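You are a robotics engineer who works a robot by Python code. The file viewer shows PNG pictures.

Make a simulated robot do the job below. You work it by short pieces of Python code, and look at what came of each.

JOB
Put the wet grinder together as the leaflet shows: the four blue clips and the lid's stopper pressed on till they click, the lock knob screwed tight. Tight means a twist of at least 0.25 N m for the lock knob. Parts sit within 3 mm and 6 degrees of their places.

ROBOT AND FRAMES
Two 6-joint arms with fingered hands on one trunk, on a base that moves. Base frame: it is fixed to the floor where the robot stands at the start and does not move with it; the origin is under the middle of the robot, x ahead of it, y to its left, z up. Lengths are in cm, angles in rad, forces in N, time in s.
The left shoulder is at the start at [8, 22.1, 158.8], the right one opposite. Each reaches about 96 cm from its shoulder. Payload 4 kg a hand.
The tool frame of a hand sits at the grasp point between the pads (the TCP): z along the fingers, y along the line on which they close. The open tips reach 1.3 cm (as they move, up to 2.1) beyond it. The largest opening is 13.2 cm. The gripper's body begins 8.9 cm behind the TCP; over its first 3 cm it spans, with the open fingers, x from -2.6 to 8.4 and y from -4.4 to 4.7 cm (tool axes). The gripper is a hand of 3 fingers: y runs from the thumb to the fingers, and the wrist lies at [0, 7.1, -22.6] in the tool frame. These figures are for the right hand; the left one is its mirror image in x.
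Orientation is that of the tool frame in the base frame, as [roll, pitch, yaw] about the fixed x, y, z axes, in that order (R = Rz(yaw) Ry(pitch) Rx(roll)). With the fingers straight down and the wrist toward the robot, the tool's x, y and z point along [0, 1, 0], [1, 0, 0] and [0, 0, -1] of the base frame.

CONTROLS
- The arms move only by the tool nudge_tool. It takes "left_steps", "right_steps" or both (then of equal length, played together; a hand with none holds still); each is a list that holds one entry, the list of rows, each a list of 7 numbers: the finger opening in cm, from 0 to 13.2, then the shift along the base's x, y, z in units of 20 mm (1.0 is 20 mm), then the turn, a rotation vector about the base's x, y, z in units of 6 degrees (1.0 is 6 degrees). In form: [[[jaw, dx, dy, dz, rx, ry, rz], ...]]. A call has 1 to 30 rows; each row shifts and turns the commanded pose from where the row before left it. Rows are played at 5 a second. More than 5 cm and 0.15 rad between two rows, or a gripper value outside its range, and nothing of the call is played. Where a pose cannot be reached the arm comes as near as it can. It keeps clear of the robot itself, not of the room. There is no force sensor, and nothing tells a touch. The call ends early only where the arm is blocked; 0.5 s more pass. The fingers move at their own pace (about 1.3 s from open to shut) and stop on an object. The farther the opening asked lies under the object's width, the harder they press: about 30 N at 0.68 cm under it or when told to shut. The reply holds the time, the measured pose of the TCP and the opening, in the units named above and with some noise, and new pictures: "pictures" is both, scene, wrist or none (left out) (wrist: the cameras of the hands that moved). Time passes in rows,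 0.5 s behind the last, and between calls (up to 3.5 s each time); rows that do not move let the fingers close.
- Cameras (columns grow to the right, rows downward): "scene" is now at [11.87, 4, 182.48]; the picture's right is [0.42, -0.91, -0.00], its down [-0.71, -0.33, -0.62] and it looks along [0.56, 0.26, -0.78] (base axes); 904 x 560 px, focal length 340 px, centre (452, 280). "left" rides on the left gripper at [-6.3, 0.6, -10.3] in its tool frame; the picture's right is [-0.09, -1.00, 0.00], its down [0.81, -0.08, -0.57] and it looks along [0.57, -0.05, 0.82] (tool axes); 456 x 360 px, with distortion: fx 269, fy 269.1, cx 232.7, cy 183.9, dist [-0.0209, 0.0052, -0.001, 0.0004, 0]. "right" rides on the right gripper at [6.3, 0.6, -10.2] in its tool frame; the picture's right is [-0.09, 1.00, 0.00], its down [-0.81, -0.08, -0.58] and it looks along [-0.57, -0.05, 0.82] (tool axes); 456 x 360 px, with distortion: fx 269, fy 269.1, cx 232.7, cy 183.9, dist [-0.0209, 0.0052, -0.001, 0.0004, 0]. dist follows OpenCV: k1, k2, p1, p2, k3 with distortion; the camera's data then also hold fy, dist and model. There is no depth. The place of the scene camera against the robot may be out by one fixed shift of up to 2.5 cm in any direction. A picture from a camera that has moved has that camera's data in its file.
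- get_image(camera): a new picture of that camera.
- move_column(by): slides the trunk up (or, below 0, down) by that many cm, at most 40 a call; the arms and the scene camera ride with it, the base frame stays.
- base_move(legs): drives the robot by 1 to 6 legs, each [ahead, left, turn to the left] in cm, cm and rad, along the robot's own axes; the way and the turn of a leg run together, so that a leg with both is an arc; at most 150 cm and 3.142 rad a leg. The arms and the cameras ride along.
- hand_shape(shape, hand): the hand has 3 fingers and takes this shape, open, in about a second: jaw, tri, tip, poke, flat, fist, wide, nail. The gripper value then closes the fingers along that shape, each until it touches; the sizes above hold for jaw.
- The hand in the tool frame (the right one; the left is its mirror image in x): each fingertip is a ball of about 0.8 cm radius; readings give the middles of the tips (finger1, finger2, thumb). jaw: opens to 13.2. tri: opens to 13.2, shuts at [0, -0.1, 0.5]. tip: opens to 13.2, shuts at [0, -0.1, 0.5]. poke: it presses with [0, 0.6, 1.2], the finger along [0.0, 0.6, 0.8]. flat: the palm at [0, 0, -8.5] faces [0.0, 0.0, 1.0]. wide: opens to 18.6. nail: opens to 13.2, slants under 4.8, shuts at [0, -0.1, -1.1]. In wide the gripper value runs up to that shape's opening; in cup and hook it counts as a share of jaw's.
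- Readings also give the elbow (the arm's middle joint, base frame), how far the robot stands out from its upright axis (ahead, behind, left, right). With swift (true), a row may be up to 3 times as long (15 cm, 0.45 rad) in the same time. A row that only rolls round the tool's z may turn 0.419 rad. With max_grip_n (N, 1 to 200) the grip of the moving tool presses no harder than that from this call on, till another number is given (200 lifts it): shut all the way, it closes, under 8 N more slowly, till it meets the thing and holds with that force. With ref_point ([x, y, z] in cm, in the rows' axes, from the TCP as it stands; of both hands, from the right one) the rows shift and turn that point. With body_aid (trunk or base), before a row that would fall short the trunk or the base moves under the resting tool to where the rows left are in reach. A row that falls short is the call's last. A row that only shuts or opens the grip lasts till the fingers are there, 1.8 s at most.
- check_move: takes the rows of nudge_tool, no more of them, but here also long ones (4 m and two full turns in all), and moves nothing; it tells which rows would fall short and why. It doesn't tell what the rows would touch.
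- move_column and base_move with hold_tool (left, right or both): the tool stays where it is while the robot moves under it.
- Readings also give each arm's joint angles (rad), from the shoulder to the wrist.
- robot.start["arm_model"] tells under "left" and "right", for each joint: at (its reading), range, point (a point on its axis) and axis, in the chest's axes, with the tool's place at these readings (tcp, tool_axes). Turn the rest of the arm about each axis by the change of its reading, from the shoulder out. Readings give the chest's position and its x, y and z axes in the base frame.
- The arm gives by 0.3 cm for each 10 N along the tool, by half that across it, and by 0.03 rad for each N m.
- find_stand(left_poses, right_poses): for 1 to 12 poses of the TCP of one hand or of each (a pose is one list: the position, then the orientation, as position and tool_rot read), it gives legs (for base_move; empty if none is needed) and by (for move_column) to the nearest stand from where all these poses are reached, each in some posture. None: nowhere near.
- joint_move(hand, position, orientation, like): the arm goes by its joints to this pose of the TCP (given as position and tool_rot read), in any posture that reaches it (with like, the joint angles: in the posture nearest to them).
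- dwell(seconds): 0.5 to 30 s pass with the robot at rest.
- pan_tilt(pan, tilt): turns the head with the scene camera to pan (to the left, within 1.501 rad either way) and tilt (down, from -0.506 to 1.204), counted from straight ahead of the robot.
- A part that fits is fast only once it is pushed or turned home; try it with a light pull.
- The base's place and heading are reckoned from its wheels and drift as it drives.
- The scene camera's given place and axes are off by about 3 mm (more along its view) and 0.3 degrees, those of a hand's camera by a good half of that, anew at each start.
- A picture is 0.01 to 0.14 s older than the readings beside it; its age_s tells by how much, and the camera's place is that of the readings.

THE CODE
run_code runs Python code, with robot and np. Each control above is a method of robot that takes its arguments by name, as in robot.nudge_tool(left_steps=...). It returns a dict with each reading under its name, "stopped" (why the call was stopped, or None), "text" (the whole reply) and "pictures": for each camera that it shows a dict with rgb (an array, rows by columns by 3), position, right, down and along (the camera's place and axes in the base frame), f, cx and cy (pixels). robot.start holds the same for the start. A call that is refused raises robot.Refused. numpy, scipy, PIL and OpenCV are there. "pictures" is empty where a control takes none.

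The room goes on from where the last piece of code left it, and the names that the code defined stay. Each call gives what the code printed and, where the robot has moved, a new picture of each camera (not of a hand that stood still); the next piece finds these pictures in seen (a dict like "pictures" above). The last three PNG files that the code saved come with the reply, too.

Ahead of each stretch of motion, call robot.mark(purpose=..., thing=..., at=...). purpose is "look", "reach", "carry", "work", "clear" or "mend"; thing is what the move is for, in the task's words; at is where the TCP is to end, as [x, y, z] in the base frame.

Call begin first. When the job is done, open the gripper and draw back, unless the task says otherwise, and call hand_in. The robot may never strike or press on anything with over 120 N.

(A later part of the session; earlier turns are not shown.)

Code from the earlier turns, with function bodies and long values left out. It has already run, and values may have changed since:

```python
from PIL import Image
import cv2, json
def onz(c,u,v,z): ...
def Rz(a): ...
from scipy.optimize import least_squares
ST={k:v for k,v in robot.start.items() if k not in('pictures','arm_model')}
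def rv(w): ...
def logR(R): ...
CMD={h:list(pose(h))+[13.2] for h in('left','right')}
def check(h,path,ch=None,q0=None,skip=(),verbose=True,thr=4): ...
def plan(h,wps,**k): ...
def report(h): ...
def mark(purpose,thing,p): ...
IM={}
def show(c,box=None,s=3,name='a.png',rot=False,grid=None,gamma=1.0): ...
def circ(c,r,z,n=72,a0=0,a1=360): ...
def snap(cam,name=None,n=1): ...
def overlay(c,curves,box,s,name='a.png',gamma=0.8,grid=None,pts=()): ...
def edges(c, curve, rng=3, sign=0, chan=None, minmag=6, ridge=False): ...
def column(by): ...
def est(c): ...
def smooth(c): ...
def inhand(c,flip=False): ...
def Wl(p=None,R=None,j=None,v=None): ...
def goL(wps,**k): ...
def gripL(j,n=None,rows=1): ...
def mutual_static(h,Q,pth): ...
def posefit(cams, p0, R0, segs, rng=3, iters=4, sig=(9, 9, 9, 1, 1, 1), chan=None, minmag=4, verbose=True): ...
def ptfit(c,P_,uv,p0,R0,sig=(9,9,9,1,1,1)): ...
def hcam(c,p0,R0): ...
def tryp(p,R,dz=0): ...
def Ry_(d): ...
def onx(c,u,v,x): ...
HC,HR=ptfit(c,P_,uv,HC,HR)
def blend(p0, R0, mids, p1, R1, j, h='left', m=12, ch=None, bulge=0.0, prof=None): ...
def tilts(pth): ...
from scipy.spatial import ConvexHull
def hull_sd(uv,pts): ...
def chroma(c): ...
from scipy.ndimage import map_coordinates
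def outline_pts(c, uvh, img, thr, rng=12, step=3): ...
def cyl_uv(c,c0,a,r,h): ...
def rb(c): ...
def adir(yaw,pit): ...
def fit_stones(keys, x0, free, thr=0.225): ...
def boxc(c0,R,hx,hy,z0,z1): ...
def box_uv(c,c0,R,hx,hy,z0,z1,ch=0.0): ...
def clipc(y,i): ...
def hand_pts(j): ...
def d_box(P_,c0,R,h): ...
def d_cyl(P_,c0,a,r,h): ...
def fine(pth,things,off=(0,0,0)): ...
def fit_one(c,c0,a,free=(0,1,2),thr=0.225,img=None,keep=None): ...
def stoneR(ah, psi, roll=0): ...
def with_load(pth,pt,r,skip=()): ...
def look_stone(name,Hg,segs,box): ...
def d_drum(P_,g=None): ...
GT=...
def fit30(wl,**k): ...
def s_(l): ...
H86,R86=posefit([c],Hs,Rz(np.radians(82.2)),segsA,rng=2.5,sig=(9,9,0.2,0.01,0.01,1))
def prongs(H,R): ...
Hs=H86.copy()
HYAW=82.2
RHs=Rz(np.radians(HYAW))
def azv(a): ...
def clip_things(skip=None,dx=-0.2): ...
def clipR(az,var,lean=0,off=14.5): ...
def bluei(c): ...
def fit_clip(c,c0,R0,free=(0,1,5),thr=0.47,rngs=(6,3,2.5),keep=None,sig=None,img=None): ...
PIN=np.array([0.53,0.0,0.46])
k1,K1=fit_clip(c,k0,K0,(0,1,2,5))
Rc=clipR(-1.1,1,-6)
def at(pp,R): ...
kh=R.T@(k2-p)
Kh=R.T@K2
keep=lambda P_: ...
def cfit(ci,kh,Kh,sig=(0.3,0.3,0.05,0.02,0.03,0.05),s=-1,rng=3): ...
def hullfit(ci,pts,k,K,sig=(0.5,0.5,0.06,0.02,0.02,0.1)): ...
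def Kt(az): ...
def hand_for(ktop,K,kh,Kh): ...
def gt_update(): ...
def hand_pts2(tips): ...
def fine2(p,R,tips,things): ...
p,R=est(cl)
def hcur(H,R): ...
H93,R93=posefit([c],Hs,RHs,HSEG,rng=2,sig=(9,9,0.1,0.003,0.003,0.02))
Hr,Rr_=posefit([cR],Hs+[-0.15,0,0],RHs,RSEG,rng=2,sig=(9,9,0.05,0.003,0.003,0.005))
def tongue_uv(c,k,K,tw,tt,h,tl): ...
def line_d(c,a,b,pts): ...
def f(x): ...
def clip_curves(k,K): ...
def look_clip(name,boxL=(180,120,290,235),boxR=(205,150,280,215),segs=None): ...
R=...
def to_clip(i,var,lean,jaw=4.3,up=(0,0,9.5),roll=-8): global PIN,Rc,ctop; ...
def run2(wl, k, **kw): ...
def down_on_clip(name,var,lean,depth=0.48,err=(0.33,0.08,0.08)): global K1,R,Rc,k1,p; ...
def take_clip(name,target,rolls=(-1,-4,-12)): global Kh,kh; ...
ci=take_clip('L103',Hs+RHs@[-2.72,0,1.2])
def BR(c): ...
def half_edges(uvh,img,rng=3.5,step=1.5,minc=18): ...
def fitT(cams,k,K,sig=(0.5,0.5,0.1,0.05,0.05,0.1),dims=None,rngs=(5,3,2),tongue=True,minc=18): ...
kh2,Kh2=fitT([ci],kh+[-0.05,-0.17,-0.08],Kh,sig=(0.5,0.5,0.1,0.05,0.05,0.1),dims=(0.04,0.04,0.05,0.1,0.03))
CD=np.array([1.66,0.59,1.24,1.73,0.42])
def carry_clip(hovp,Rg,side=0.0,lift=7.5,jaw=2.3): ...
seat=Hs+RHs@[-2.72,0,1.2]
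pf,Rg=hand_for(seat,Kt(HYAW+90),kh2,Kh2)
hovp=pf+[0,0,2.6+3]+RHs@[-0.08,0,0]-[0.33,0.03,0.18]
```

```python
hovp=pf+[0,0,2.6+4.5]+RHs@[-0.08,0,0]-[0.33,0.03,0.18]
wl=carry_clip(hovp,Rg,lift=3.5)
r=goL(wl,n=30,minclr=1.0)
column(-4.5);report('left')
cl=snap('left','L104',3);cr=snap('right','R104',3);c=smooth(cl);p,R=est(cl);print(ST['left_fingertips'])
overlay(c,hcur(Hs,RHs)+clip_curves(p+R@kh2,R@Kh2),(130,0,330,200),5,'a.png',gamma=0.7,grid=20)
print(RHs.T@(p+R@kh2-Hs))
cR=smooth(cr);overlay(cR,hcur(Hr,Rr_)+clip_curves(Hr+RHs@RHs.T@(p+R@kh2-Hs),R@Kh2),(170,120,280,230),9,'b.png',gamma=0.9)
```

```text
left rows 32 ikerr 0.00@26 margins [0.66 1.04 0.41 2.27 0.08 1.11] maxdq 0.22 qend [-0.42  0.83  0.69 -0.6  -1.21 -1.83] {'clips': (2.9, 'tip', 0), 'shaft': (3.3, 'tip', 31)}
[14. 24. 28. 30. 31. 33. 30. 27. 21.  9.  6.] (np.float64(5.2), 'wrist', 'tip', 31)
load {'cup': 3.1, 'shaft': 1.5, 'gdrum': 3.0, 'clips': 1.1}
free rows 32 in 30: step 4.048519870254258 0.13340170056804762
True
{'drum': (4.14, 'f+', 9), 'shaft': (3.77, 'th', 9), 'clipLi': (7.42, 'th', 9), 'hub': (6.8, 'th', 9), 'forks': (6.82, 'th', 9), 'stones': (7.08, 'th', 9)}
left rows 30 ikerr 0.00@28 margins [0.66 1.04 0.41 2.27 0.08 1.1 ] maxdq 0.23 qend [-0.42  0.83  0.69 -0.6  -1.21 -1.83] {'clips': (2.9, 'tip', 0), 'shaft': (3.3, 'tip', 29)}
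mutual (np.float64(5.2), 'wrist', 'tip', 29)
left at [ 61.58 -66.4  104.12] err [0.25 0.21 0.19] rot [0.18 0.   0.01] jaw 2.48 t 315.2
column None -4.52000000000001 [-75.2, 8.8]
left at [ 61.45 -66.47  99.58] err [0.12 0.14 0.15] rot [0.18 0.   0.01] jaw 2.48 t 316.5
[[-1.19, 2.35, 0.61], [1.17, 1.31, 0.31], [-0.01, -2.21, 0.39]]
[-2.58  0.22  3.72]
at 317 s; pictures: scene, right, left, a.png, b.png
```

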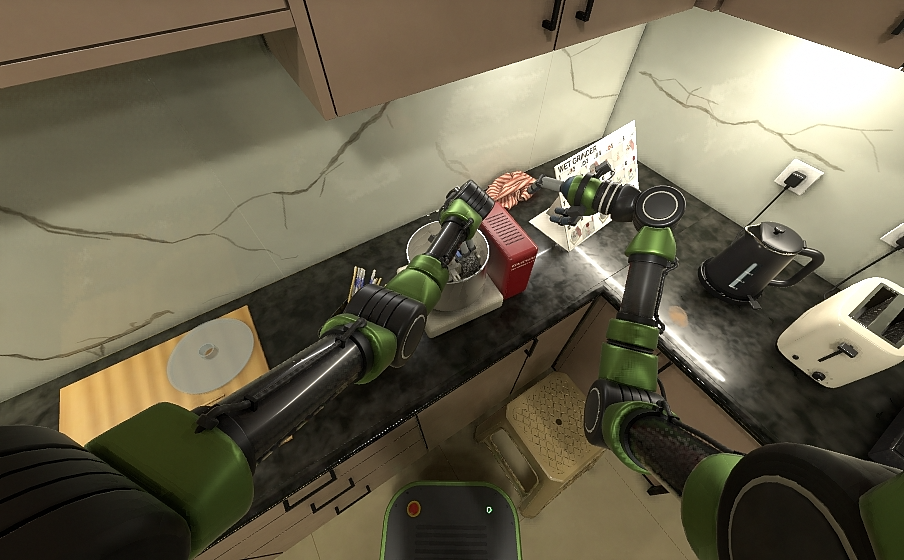

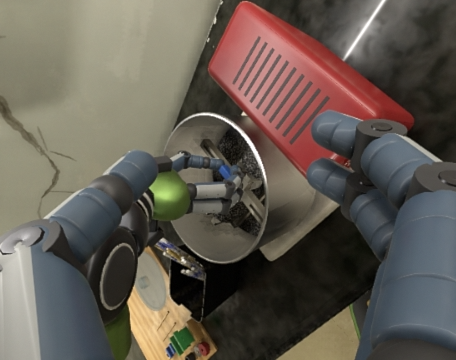

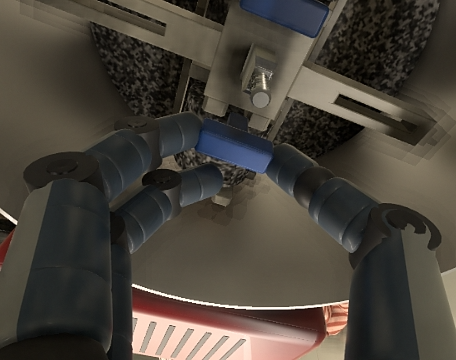

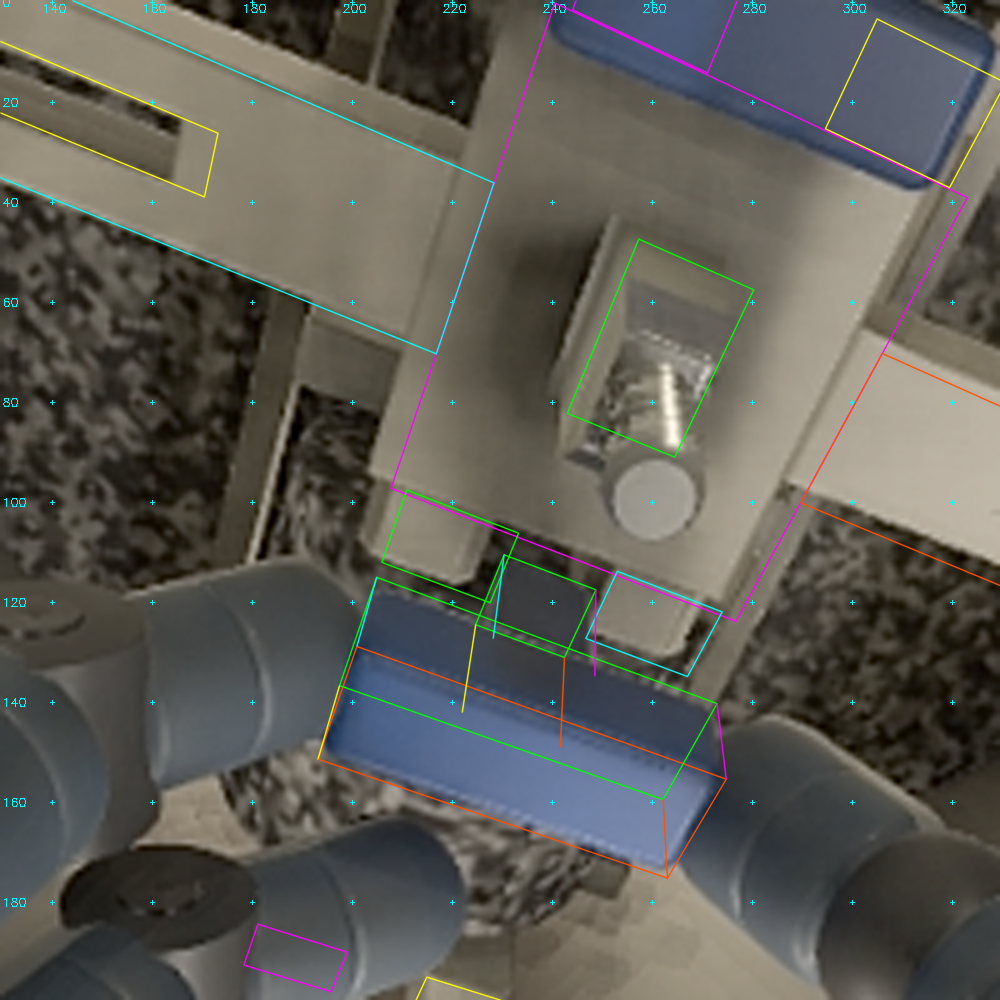

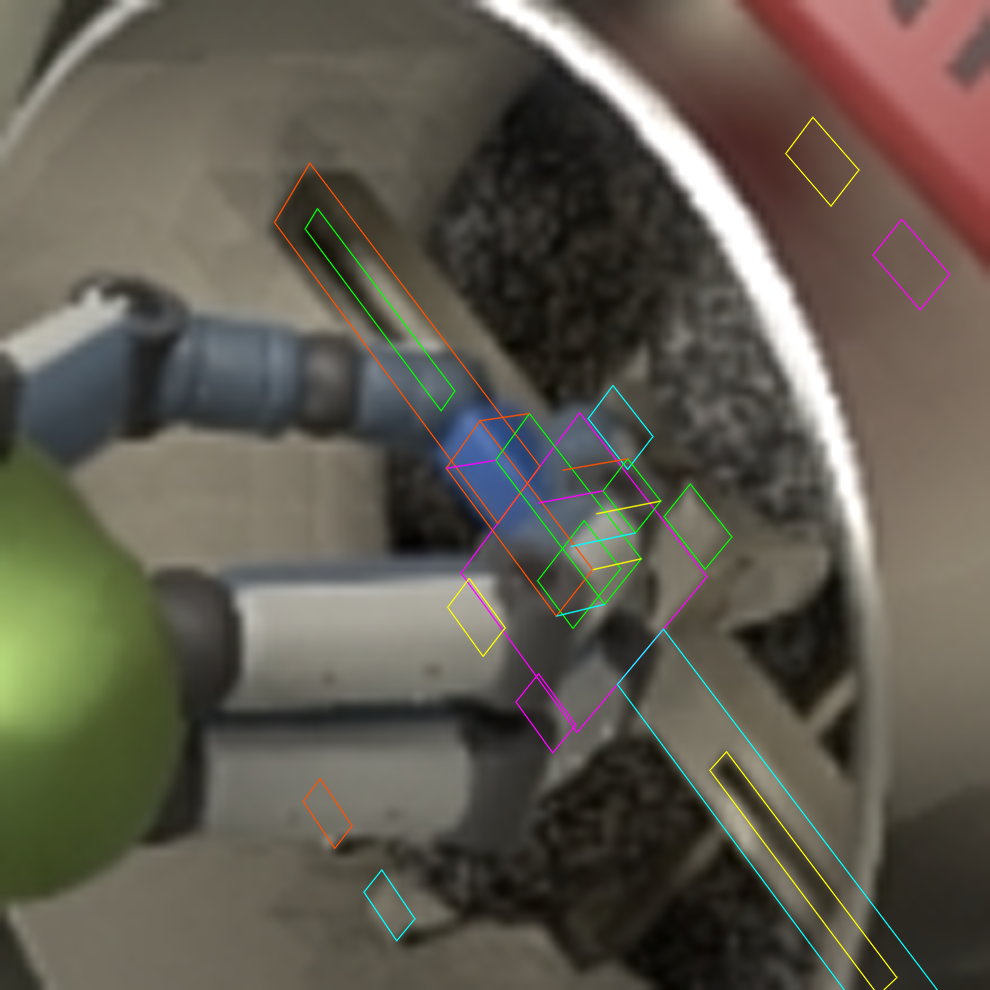

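```python
P_=[(-2.25,1.98,0),(-2.25,-1.98,0),(0.8,1.98,0),(-0.8,1.98,0),(0.8,-1.98,0),(-0.8,-1.98,0)]
Hx,Rx=ptfit(c,P_,np.array([(203.7,93.7),(271,120.5),(223,25.5),(212,68.3),(302,65),(286.5,95.5)]),Hs,RHs,sig=(9,9,0.1,0.005,0.005,1))
SEG2=[((s*0.8,t*2.3,0),(s*0.8,t*7.5,0),0) for s in(1,-1) for t in(1,-1)]+[((s*0.9,t*1.98,0),(s*2.2,t*1.98,0),0) for s in(1,-1) for t in(1,-1)]+[((s*0.275,t*4.6,0),(s*0.275,t*7.5,0),0) for s in(1,-1) for t in(1,-1)]
Hx,Rx=posefit([c],Hx,Rx,SEG2,rng=2,sig=(9,9,0.15,0.005,0.005,1))
hl=hcam(c,Hx,Rx);k=Rx.T@(p+R@kh2-Hx);K=Rx.T@R@Kh2
print(k,'tongue tip',k+K@[0,0,-2.97],'yaw',np.degrees(np.arctan2(Rx[1,0],Rx[0,0])),np.degrees(logR(K@Kt(90).T)))
overlay(hl,hcur(np.zeros(3),np.eye(3))+clip_curves(k,K),(150,0,330,180),5.5,'a.png',gamma=0.7)
```

```text
ptfit [ 61.61 -62.96  95.92] [-0.21  0.14 -0.2 ] max 3.9507339912800035
posefit [ 61.59 -63.06  95.75] turn [0.07 0.06 1.33] n 214 med 0.13
[-2.66 -0.04  3.75] tongue tip [-2.64 -0.05  0.78] yaw 83.32923561585628 [-0.19 -0.37 -1.1 ]
at 317 s; pictures: a.png
```

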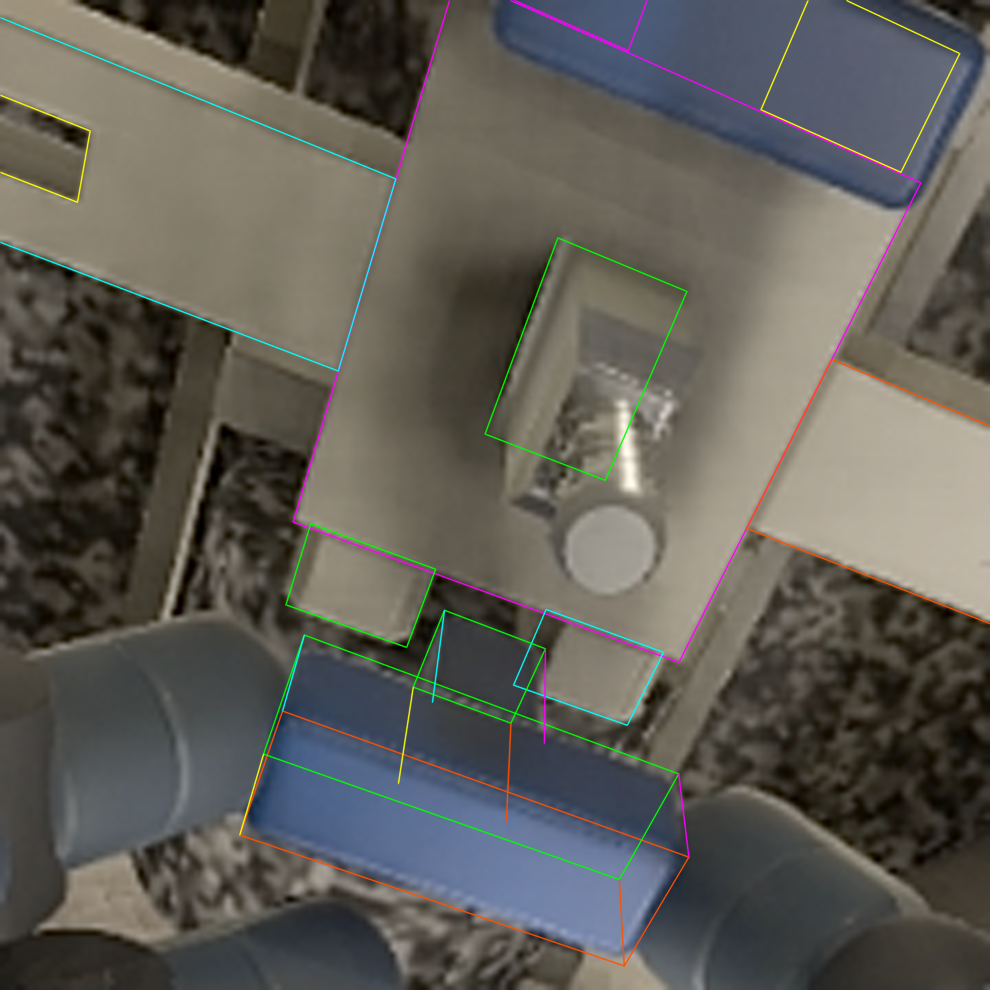

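```python
def shift_about(d,w,pt_tool):
    c0,R0=CMD['left'][0],CMD['left'][1];Rn=rv(w)@R0;return c0+R0@pt_tool+d-Rn@pt_tool,Rn
def look_L(name,box=(150,0,330,200),segs=None,out='a.png',rng=3):
    global Hx,Rx
    cl=snap('left',name,3);c=smooth(cl);p,R=est(cl)
    Hx,Rx=posefit([c],Hx,Rx,segs or SEG2,rng=rng,sig=(9,9,0.15,0.005,0.005,0.05))
    hl=hcam(c,Hx,Rx);k=Rx.T@(p+R@kh2-Hx);K=Rx.T@R@Kh2
    print('by hand',k,'tip',k+K@[0,0,-2.97],'turn',np.degrees(logR(K@Kt(90).T)),'err',p-CMD['left'][0],ST['left_fingertips'])
    overlay(hl,hcur(np.zeros(3),np.eye(3))+clip_curves(k,K),box,int(1000/(box[2]-box[0])),out,gamma=0.7);return hl,k,K
pn_,Rn_=shift_about(Rx@[-0.13,0.04,0],np.radians([0,0,1.1]),kh2)
r=goL([Wl(pn_+[0,0,-0.4],Rn_,None,0.35),Wl(pn_+[0,0,-1.9],Rn_,None,0.4)],skip=('gdrum','shaft'))
hl,k,K=look_L('L105')
```

```text
left rows 8 ikerr 0.00@7 margins [1.45 1.31 0.55 2.24 0.79 1.17] maxdq 0.02 qend [-0.42  0.86  0.59 -0.62 -1.16 -1.76] {}
mutual (np.float64(5.1), 'wrist', 'tip', 3)
left at [ 61.56 -66.67  97.71] err [0.28 0.06 0.18] rot [ 0.25 -0.1  -0.33] jaw 2.48 t 318.4
posefit [ 61.62 -63.1   95.72] turn [ 0.05 -0.01  0.04] n 220 med 0.15
by hand [-2.83 -0.07  1.95] tip [-2.81 -0.08 -1.02] turn [-0.16 -0.42 -0.44] err [0.23 0.19 0.17] [[-1.19, 2.35, 0.61], [1.17, 1.31, 0.31], [-0.01, -2.21, 0.39]]
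at 318 s; pictures: scene, left, a.png
```

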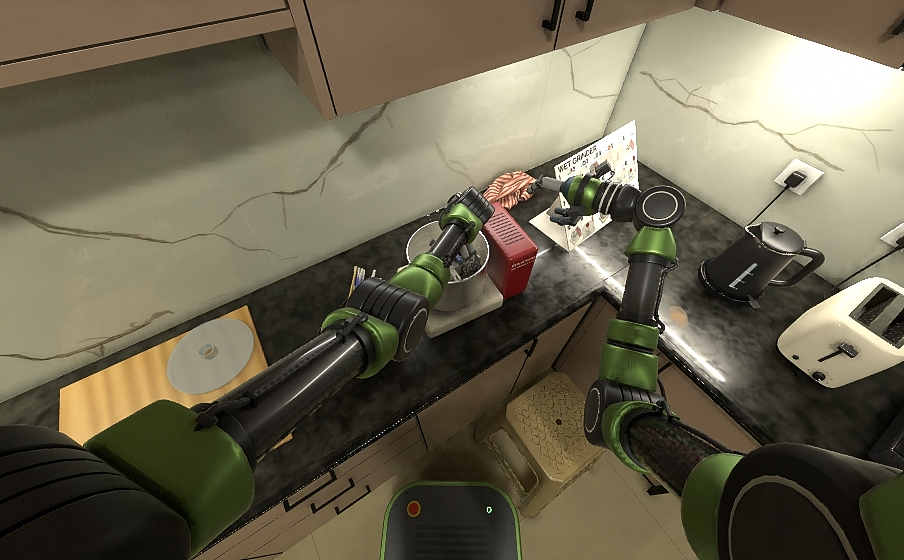

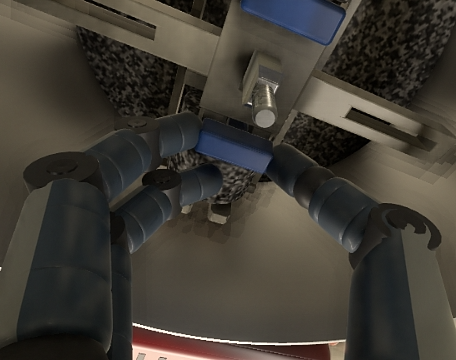

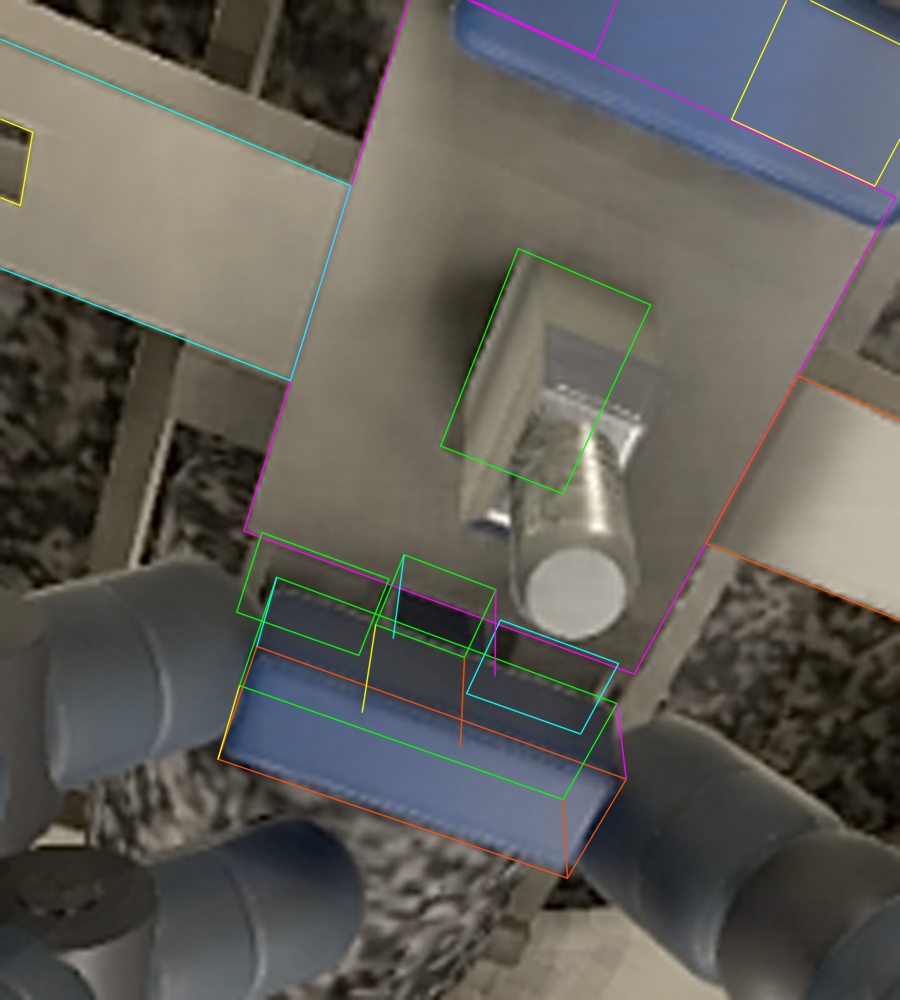

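```python
c0=CMD['left'][0].copy();d=Rx@[0.12,0.05,0];mark('work','blue clip',c0+d+[0,0,-0.8])
r=goL([Wl(c0+d+[0,0,-0.4],None,None,0.25),Wl(c0+d+[0,0,-1.4],None,None,0.25)],skip=('gdrum','shaft'))
hl,k,K=look_L('L106');cr=snap('right','R106',3);cpress=CMD['left'][0].copy()
kf,Kf=fitT([hl],k,K,sig=(0.1,0.3,0.3,0.02,0.02,0.05),tongue=False,rngs=(3,2),minc=12)
```

```text
left rows 9 ikerr 0.00@8 margins [1.45 1.29 0.48 2.23 0.85 1.24] maxdq 0.02 qend [-0.42  0.87  0.52 -0.64 -1.11 -1.73] {}
mutual (np.float64(5.2), 'wrist', 'tip', 0)
left at [ 61.53 -66.59  96.77] err [0.28 0.02 0.64] rot [ 0.26 -0.16 -0.33] jaw 2.5 t 320.8
posefit [ 61.66 -63.09  95.78] turn [ 0.1  -0.05  0.2 ] n 237 med 0.17
by hand [-2.72 -0.04  1.03] tip [-2.7  -0.05 -1.94] turn [-0.26 -0.24 -0.66] err [0.3  0.19 0.7 ] [[-1.13, 2.3, 0.49], [1.2, 0.98, 0.3], [0.07, -2.07, 0.37]]
T [-2.69 -0.03  1.27] [ 0.32 -0.04  0.54] [1.66 0.59 1.24 1.73 0.42] [(93, 0)] med 0.09
at 321 s; pictures: scene, left, a.png
```

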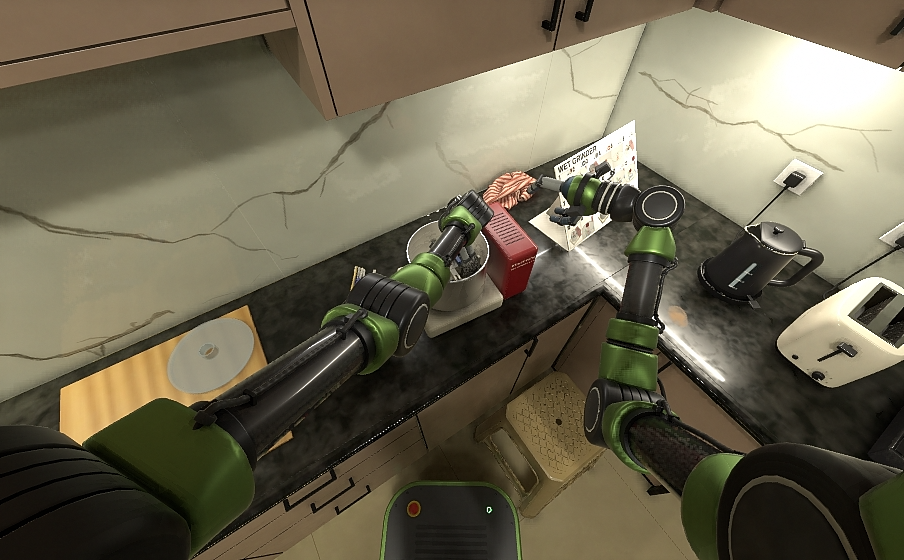

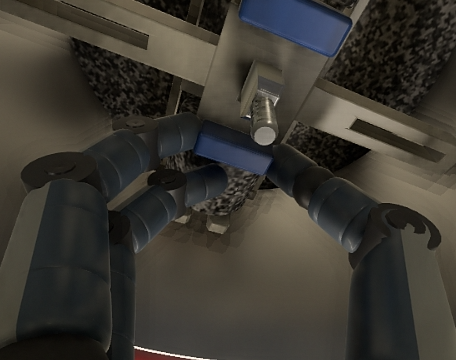

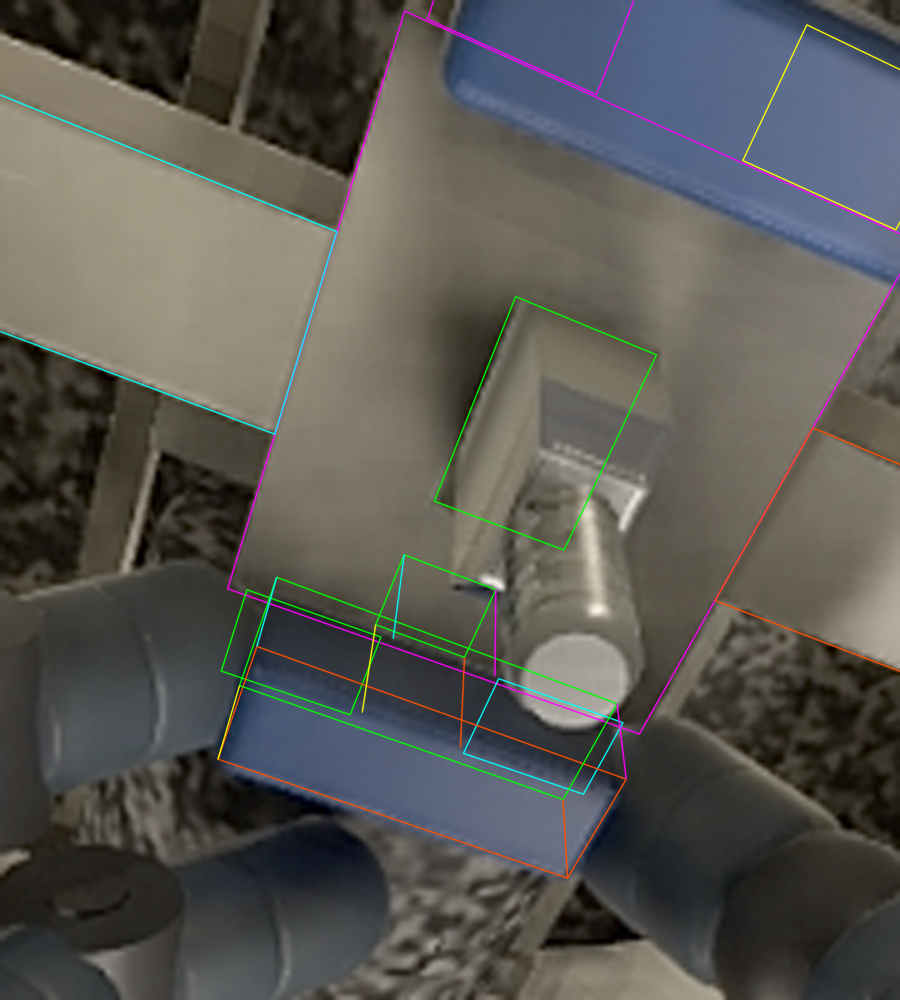

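```python
r=goL([Wl(cpress+[0,0,1.15],None,None,0.35)],skip=('gdrum','shaft'))
hl,k,K=look_L('L107');cr=snap('right','R107',3)
kf,Kf=fitT([hl],k,K,sig=(0.1,0.3,0.3,0.02,0.02,0.05),tongue=False,rngs=(3,2),minc=12)
Image.fromarray(np.hstack([show(IM[n],(180,40,310,190),4,None,gamma=0.6) for n in('L105','L106','L107')])).save('b.png')
```

```text
left rows 6 ikerr 0.00@4 margins [1.45 1.28 0.46 2.22 0.86 1.25] maxdq 0.02 qend [-0.42  0.86  0.57 -0.62 -1.14 -1.76] {}
mutual (np.float64(5.4), 'wrist', 'tip', 4)
left at [ 61.5  -66.56  97.31] err [0.25 0.05 0.03] rot [ 0.25 -0.1  -0.33] jaw 2.44 t 322.8
posefit [ 61.6  -63.14  95.91] turn [ 0.07 -0.03 -0.07] n 229 med 0.10
by hand [-2.69  0.01  1.34] tip [-2.68 -0.   -1.63] turn [-0.15 -0.2  -0.58] err [ 0.19  0.16 -0.  ] [[-1.22, 2.22, 0.61], [1.21, 0.98, 0.26], [0.05, -2.2, 0.43]]
T [-2.7  -0.04  1.3 ] [0.02 0.04 0.47] [1.66 0.59 1.24 1.73 0.42] [(106, 0)] med 0.15
at 323 s; pictures: scene, left, a.png, b.png
```

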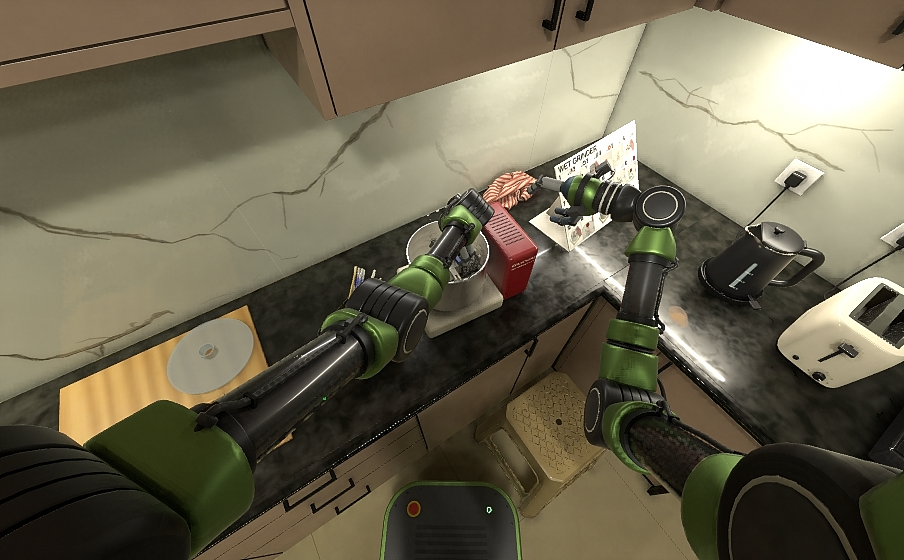

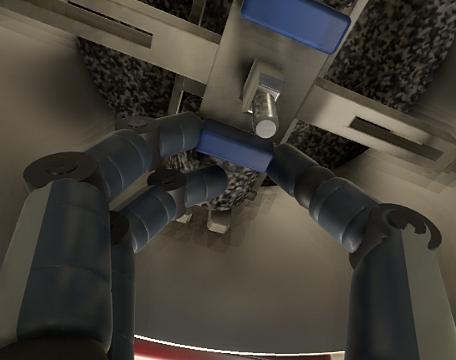

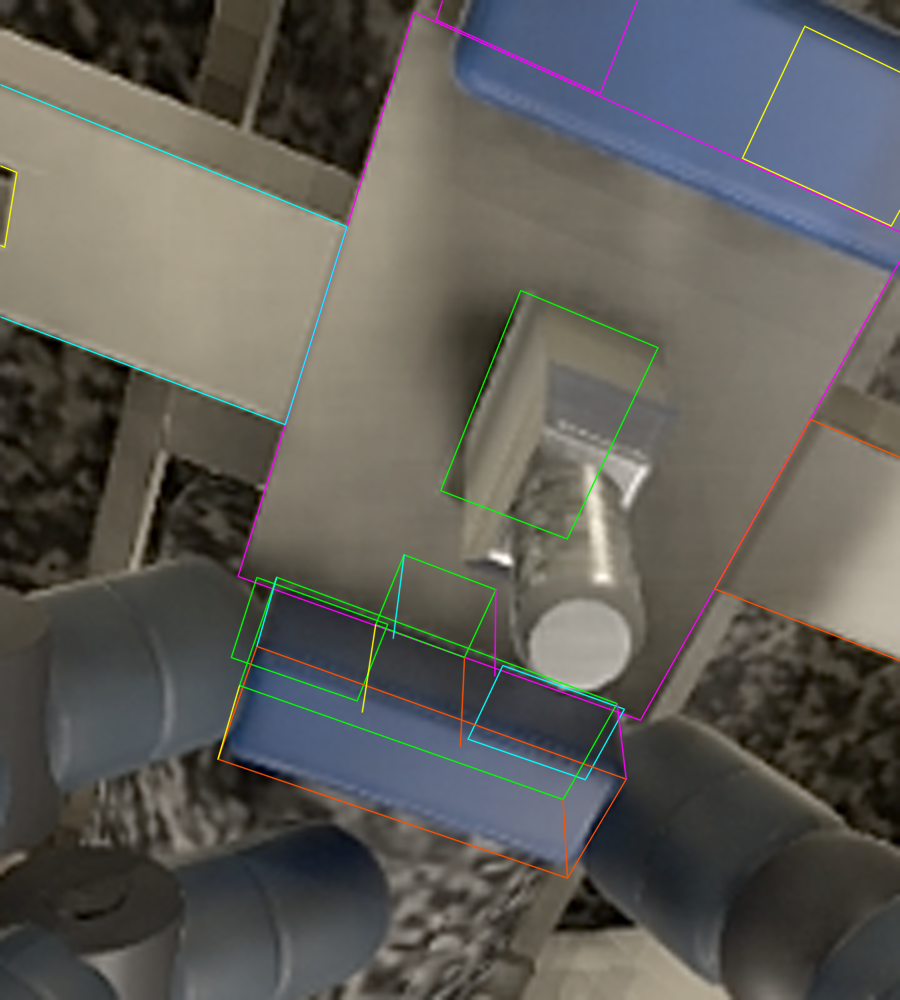

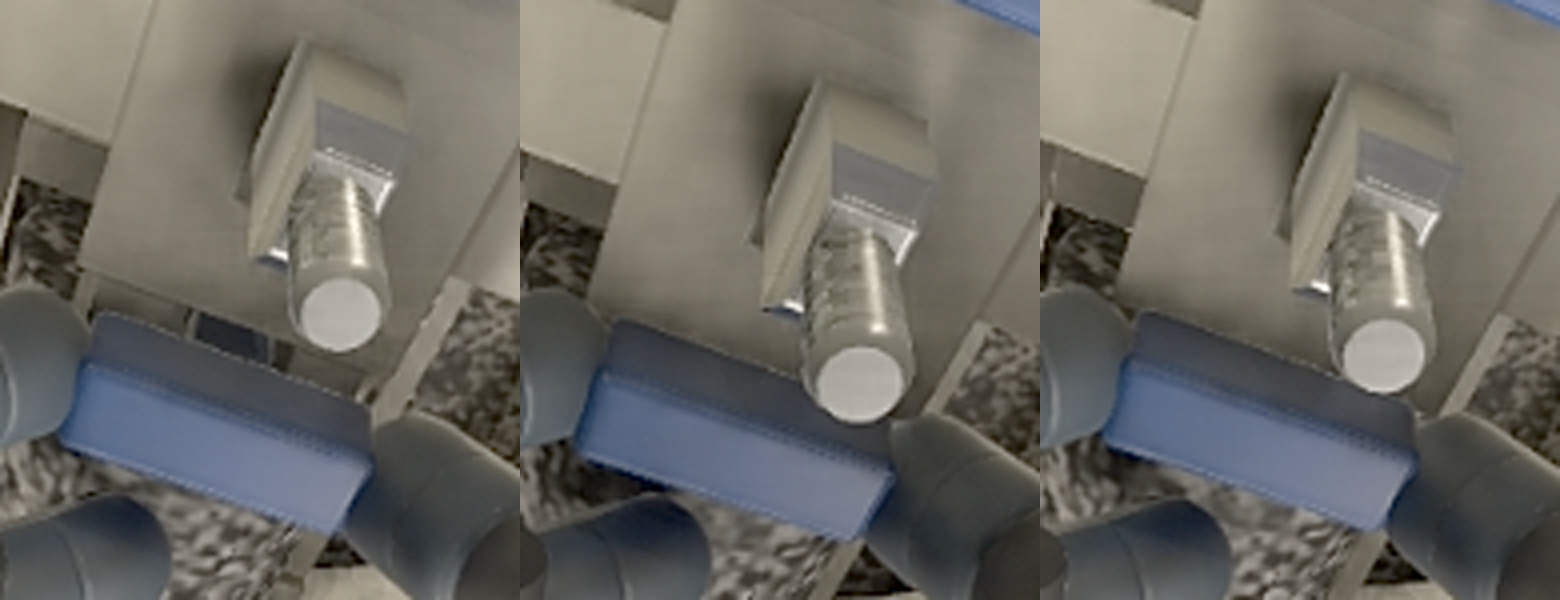

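```python
r=goL([Wl(cpress+[0,0,0.35],None,None,0.35)],skip=('gdrum','shaft'))
mark('clear','blue clip',CMD['left'][0]+[0,0,4.5])
gripL(4.3)
column(4.5);report('left')
cl=snap('left','L108',3);cr=snap('right','R108',3);c=smooth(cl)
Hx,Rx=posefit([c],Hx+[0,0,-0.15],Rx,SEG2,rng=3,sig=(9,9,0.15,0.005,0.005,0.05));print(np.degrees(np.arctan2(Rx[1,0],Rx[0,0])))
overlay(c,hcur(Hx,Rx)+clip_curves(Hx+Rx@[-2.7,0,1.22],Rx@Kt(90))[:6],None,2.4,'a.png',gamma=0.7)
show(IM['L103'],None,2.6,'b.png',gamma=0.6,grid=20)
c82=smooth(IM['L82']);overlay(c82,[circ(Hs[:2],10.65,102.45),circ(Hs[:2],11.0,102.45)],(0,0,456,220),2.6,'c.png',gamma=0.8)
```

```text
left rows 5 ikerr 0.00@4 margins [1.45 1.3  0.52 2.23 0.85 1.24] maxdq 0.02 qend [-0.42  0.86  0.55 -0.63 -1.13 -1.74] {}
mutual (np.float64(5.4), 'wrist', 'tip', 0)
left at [ 61.46 -66.47  96.93] err [0.21 0.13 0.45] rot [ 0.26 -0.16 -0.33] jaw 2.48 t 324.4
grip 4.27 [[-1.25, 3.04, 0.59], [1.19, 2.92, 0.52], [-0.04, -3.05, 0.37]] None t 326.0
column None 4.519999999999982 [-79.7, 4.3]
left at [ 61.63 -66.5  100.99] err [0.38 0.1  0.01] rot [ 0.31 -0.09 -0.33] jaw 4.33 t 327.2
posefit [ 61.73 -63.06  95.72] turn [0.08 0.09 0.68] n 158 med 0.25
84.18464759690946
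at 327 s; pictures: scene, right, left, a.png, b.png, c.png
```

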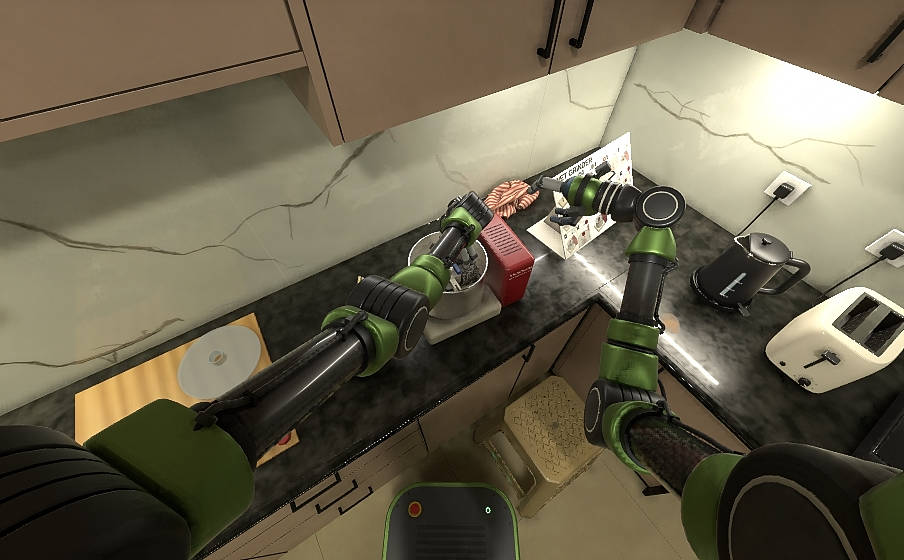

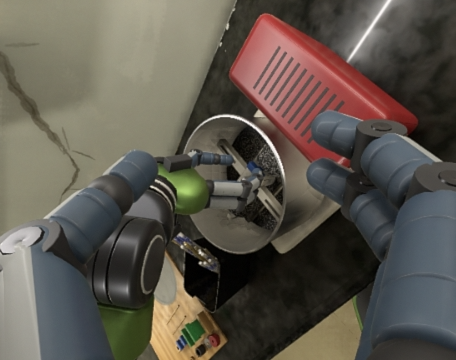

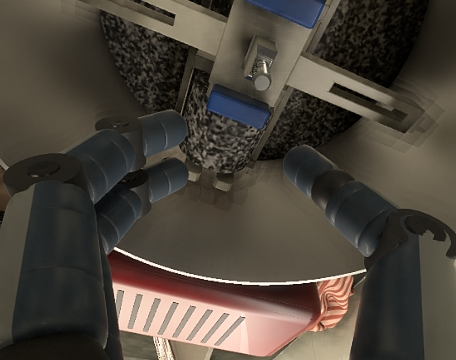

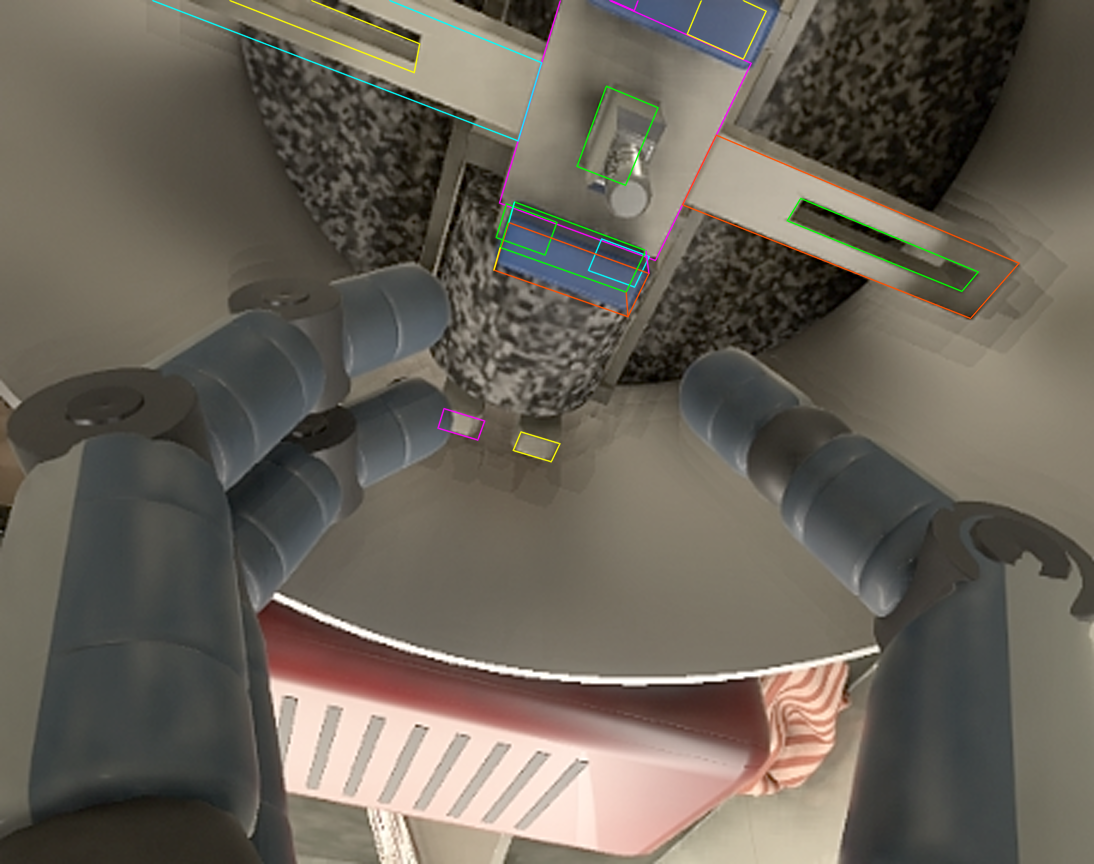

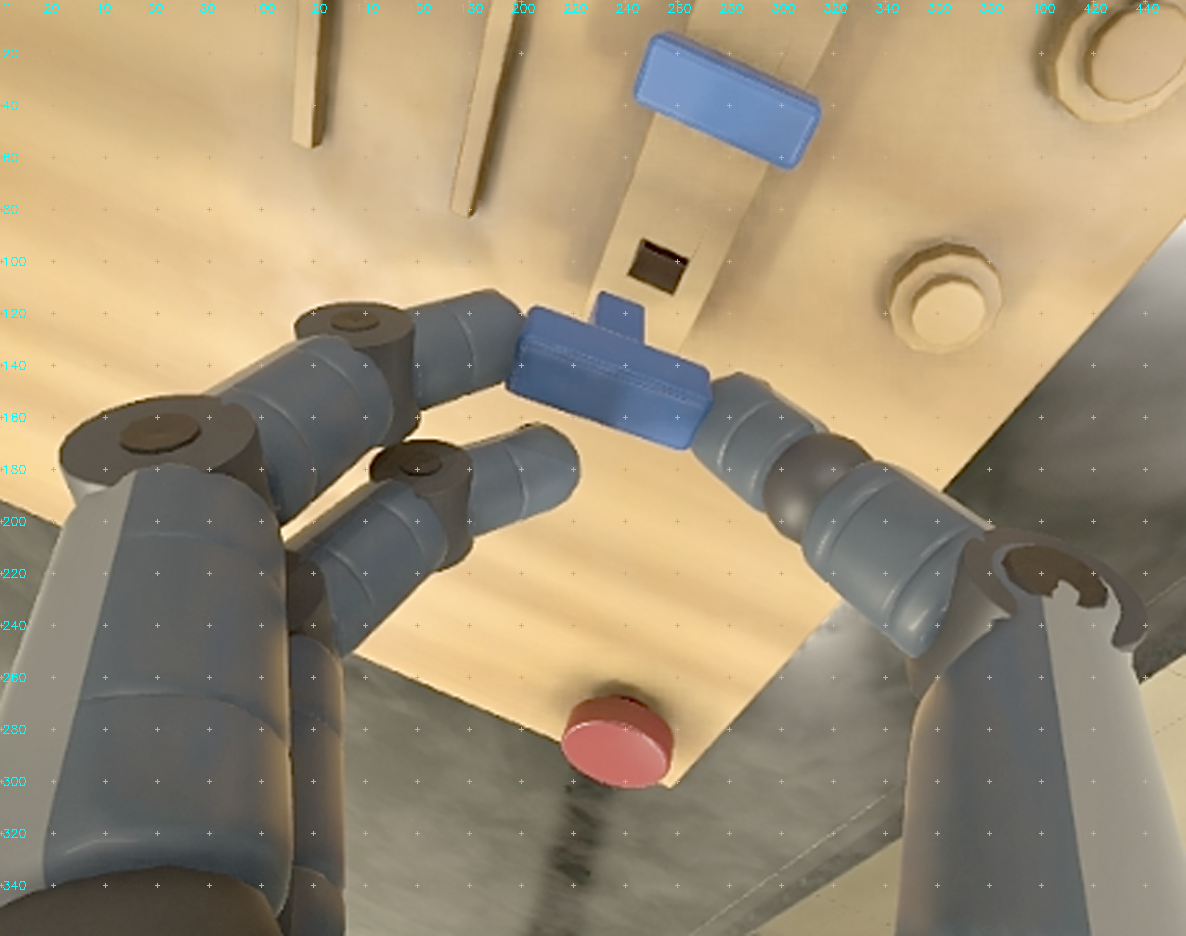

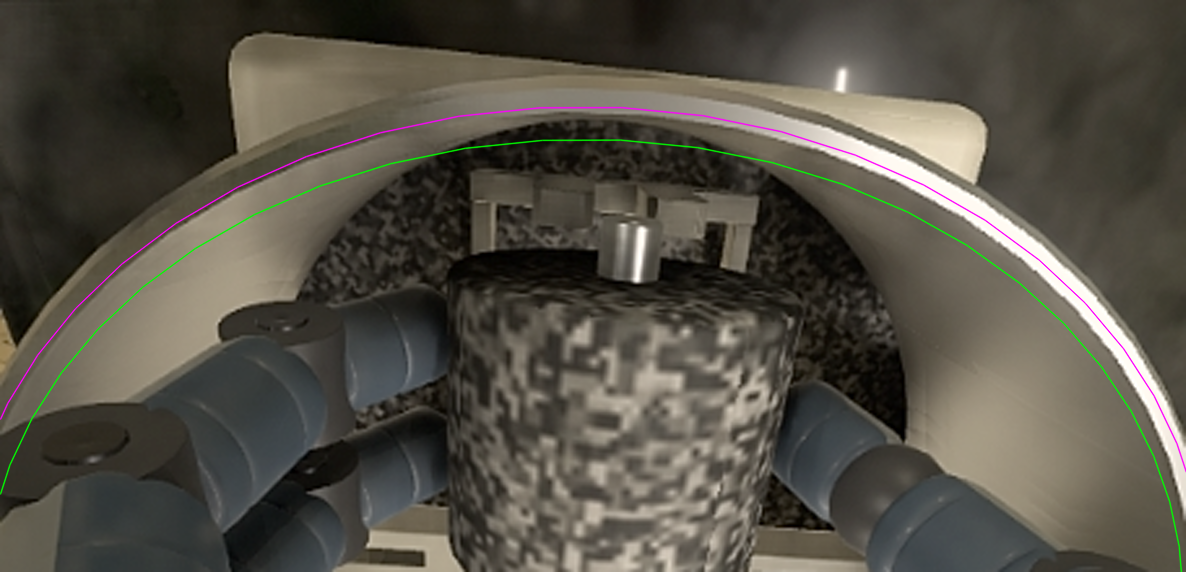

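```python
H108,R108=Hx.copy(),Rx.copy()
def polar(c,H,RH_,uv,z):
    q=RH_.T@(onz(c,*uv,z)-H);return round(float(np.hypot(*q[:2])),2),round(float(np.degrees(np.arctan2(q[1],q[0]))))
for nm,H,RH_ in(('L93',H93,R93),('L86',H86,R86),('L108',H108,R108),('L68',HC,HR)):
    c=smooth(IM[nm]);uv=edges(c,circ(H[:2],10.9,89.85,180),5,1,None,5)
    if len(uv):
        A=np.array([polar(c,H,RH_,q,89.85) for q in uv]);print(nm,'floor',[(a,float(np.median(A[np.abs((A[:,1]-a+180)%360-180)<15,0]))) for a in range(-150,181,30) if (np.abs((A[:,1]-a+180)%360-180)<15).sum()>5])
c=smooth(IM['L86']);print('rim L86',[polar(c,H86,R86,q,102.45) for q in((228,29),(100,37),(400,62),(228,12))])
c=smooth(IM['L108']);print('rim L108',[polar(c,H108,R108,q,102.45) for q in((260,283),(160,266),(340,274))])
c=smooth(IM['L82']);print('rim L82',[polar(c,Hs,Rz(np.radians(83.8)),q,102.45) for q in((228,44),(100,67),(380,87))])
ci=IM['L103']
print('f- DIP,PIP',onx(ci,136,123,-2.1),onx(ci,61,166,-2.25),'f+ DIP',onx(ci,162,179,0.3),'th DIP',onx(ci,313,187,0),'th PIP',onx(ci,405,221,-1.1))
print('PIP disc',onx(ci,23,175,-2.25),onx(ci,100,170,-2.25),'DIP disc',onx(ci,113,124,-2.1),onx(ci,159,124,-2.1),'th disc',onx(ci,440,238,-1.1))
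```

```text
L93 floor [(-150, 10.75), (-90, 10.864999999999998), (-60, 10.89), (-30, 10.92), (30, 10.92), (60, 10.844999999999999), (90, 10.84), (120, 10.525), (150, 10.765), (180, 11.22)]
L86 floor [(-150, 10.72), (-120, 10.73), (-60, 10.855), (-30, 11.0), (0, 11.02), (30, 10.98), (60, 10.94), (120, 10.59), (150, 10.72), (180, 11.17)]
L108 floor [(-150, 10.73), (-120, 10.86), (-90, 10.97), (180, 10.844999999999999)]
L68 floor [(-150, 10.72), (-30, 10.99), (0, 10.96), (60, 10.55), (90, 10.695), (120, 10.46), (150, 10.775)]
rim L86 [(10.86, 5), (10.88, 15), (10.83, -9), (11.07, 5)]
rim L108 [(10.37, -157), (10.31, 171), (10.33, -132)]
rim L82 [(10.91, 4), (11.0, 26), (10.96, -24)]
f- DIP,PIP [-2.1   3.76 -1.05] [-2.25  4.66 -4.42] f+ DIP [ 0.3   2.96 -1.03] th DIP [ 0.   -3.32 -1.2 ] th PIP [-1.1  -5.14 -4.26]
PIP disc [-2.25  5.3  -4.93] [-2.25  3.66 -4.46] DIP disc [-2.1   4.49 -1.3 ] [-2.1   2.95 -0.96] th disc [-1.1  -5.85 -4.91]
at 327 s; pictures: none, as the robot has not moved
```

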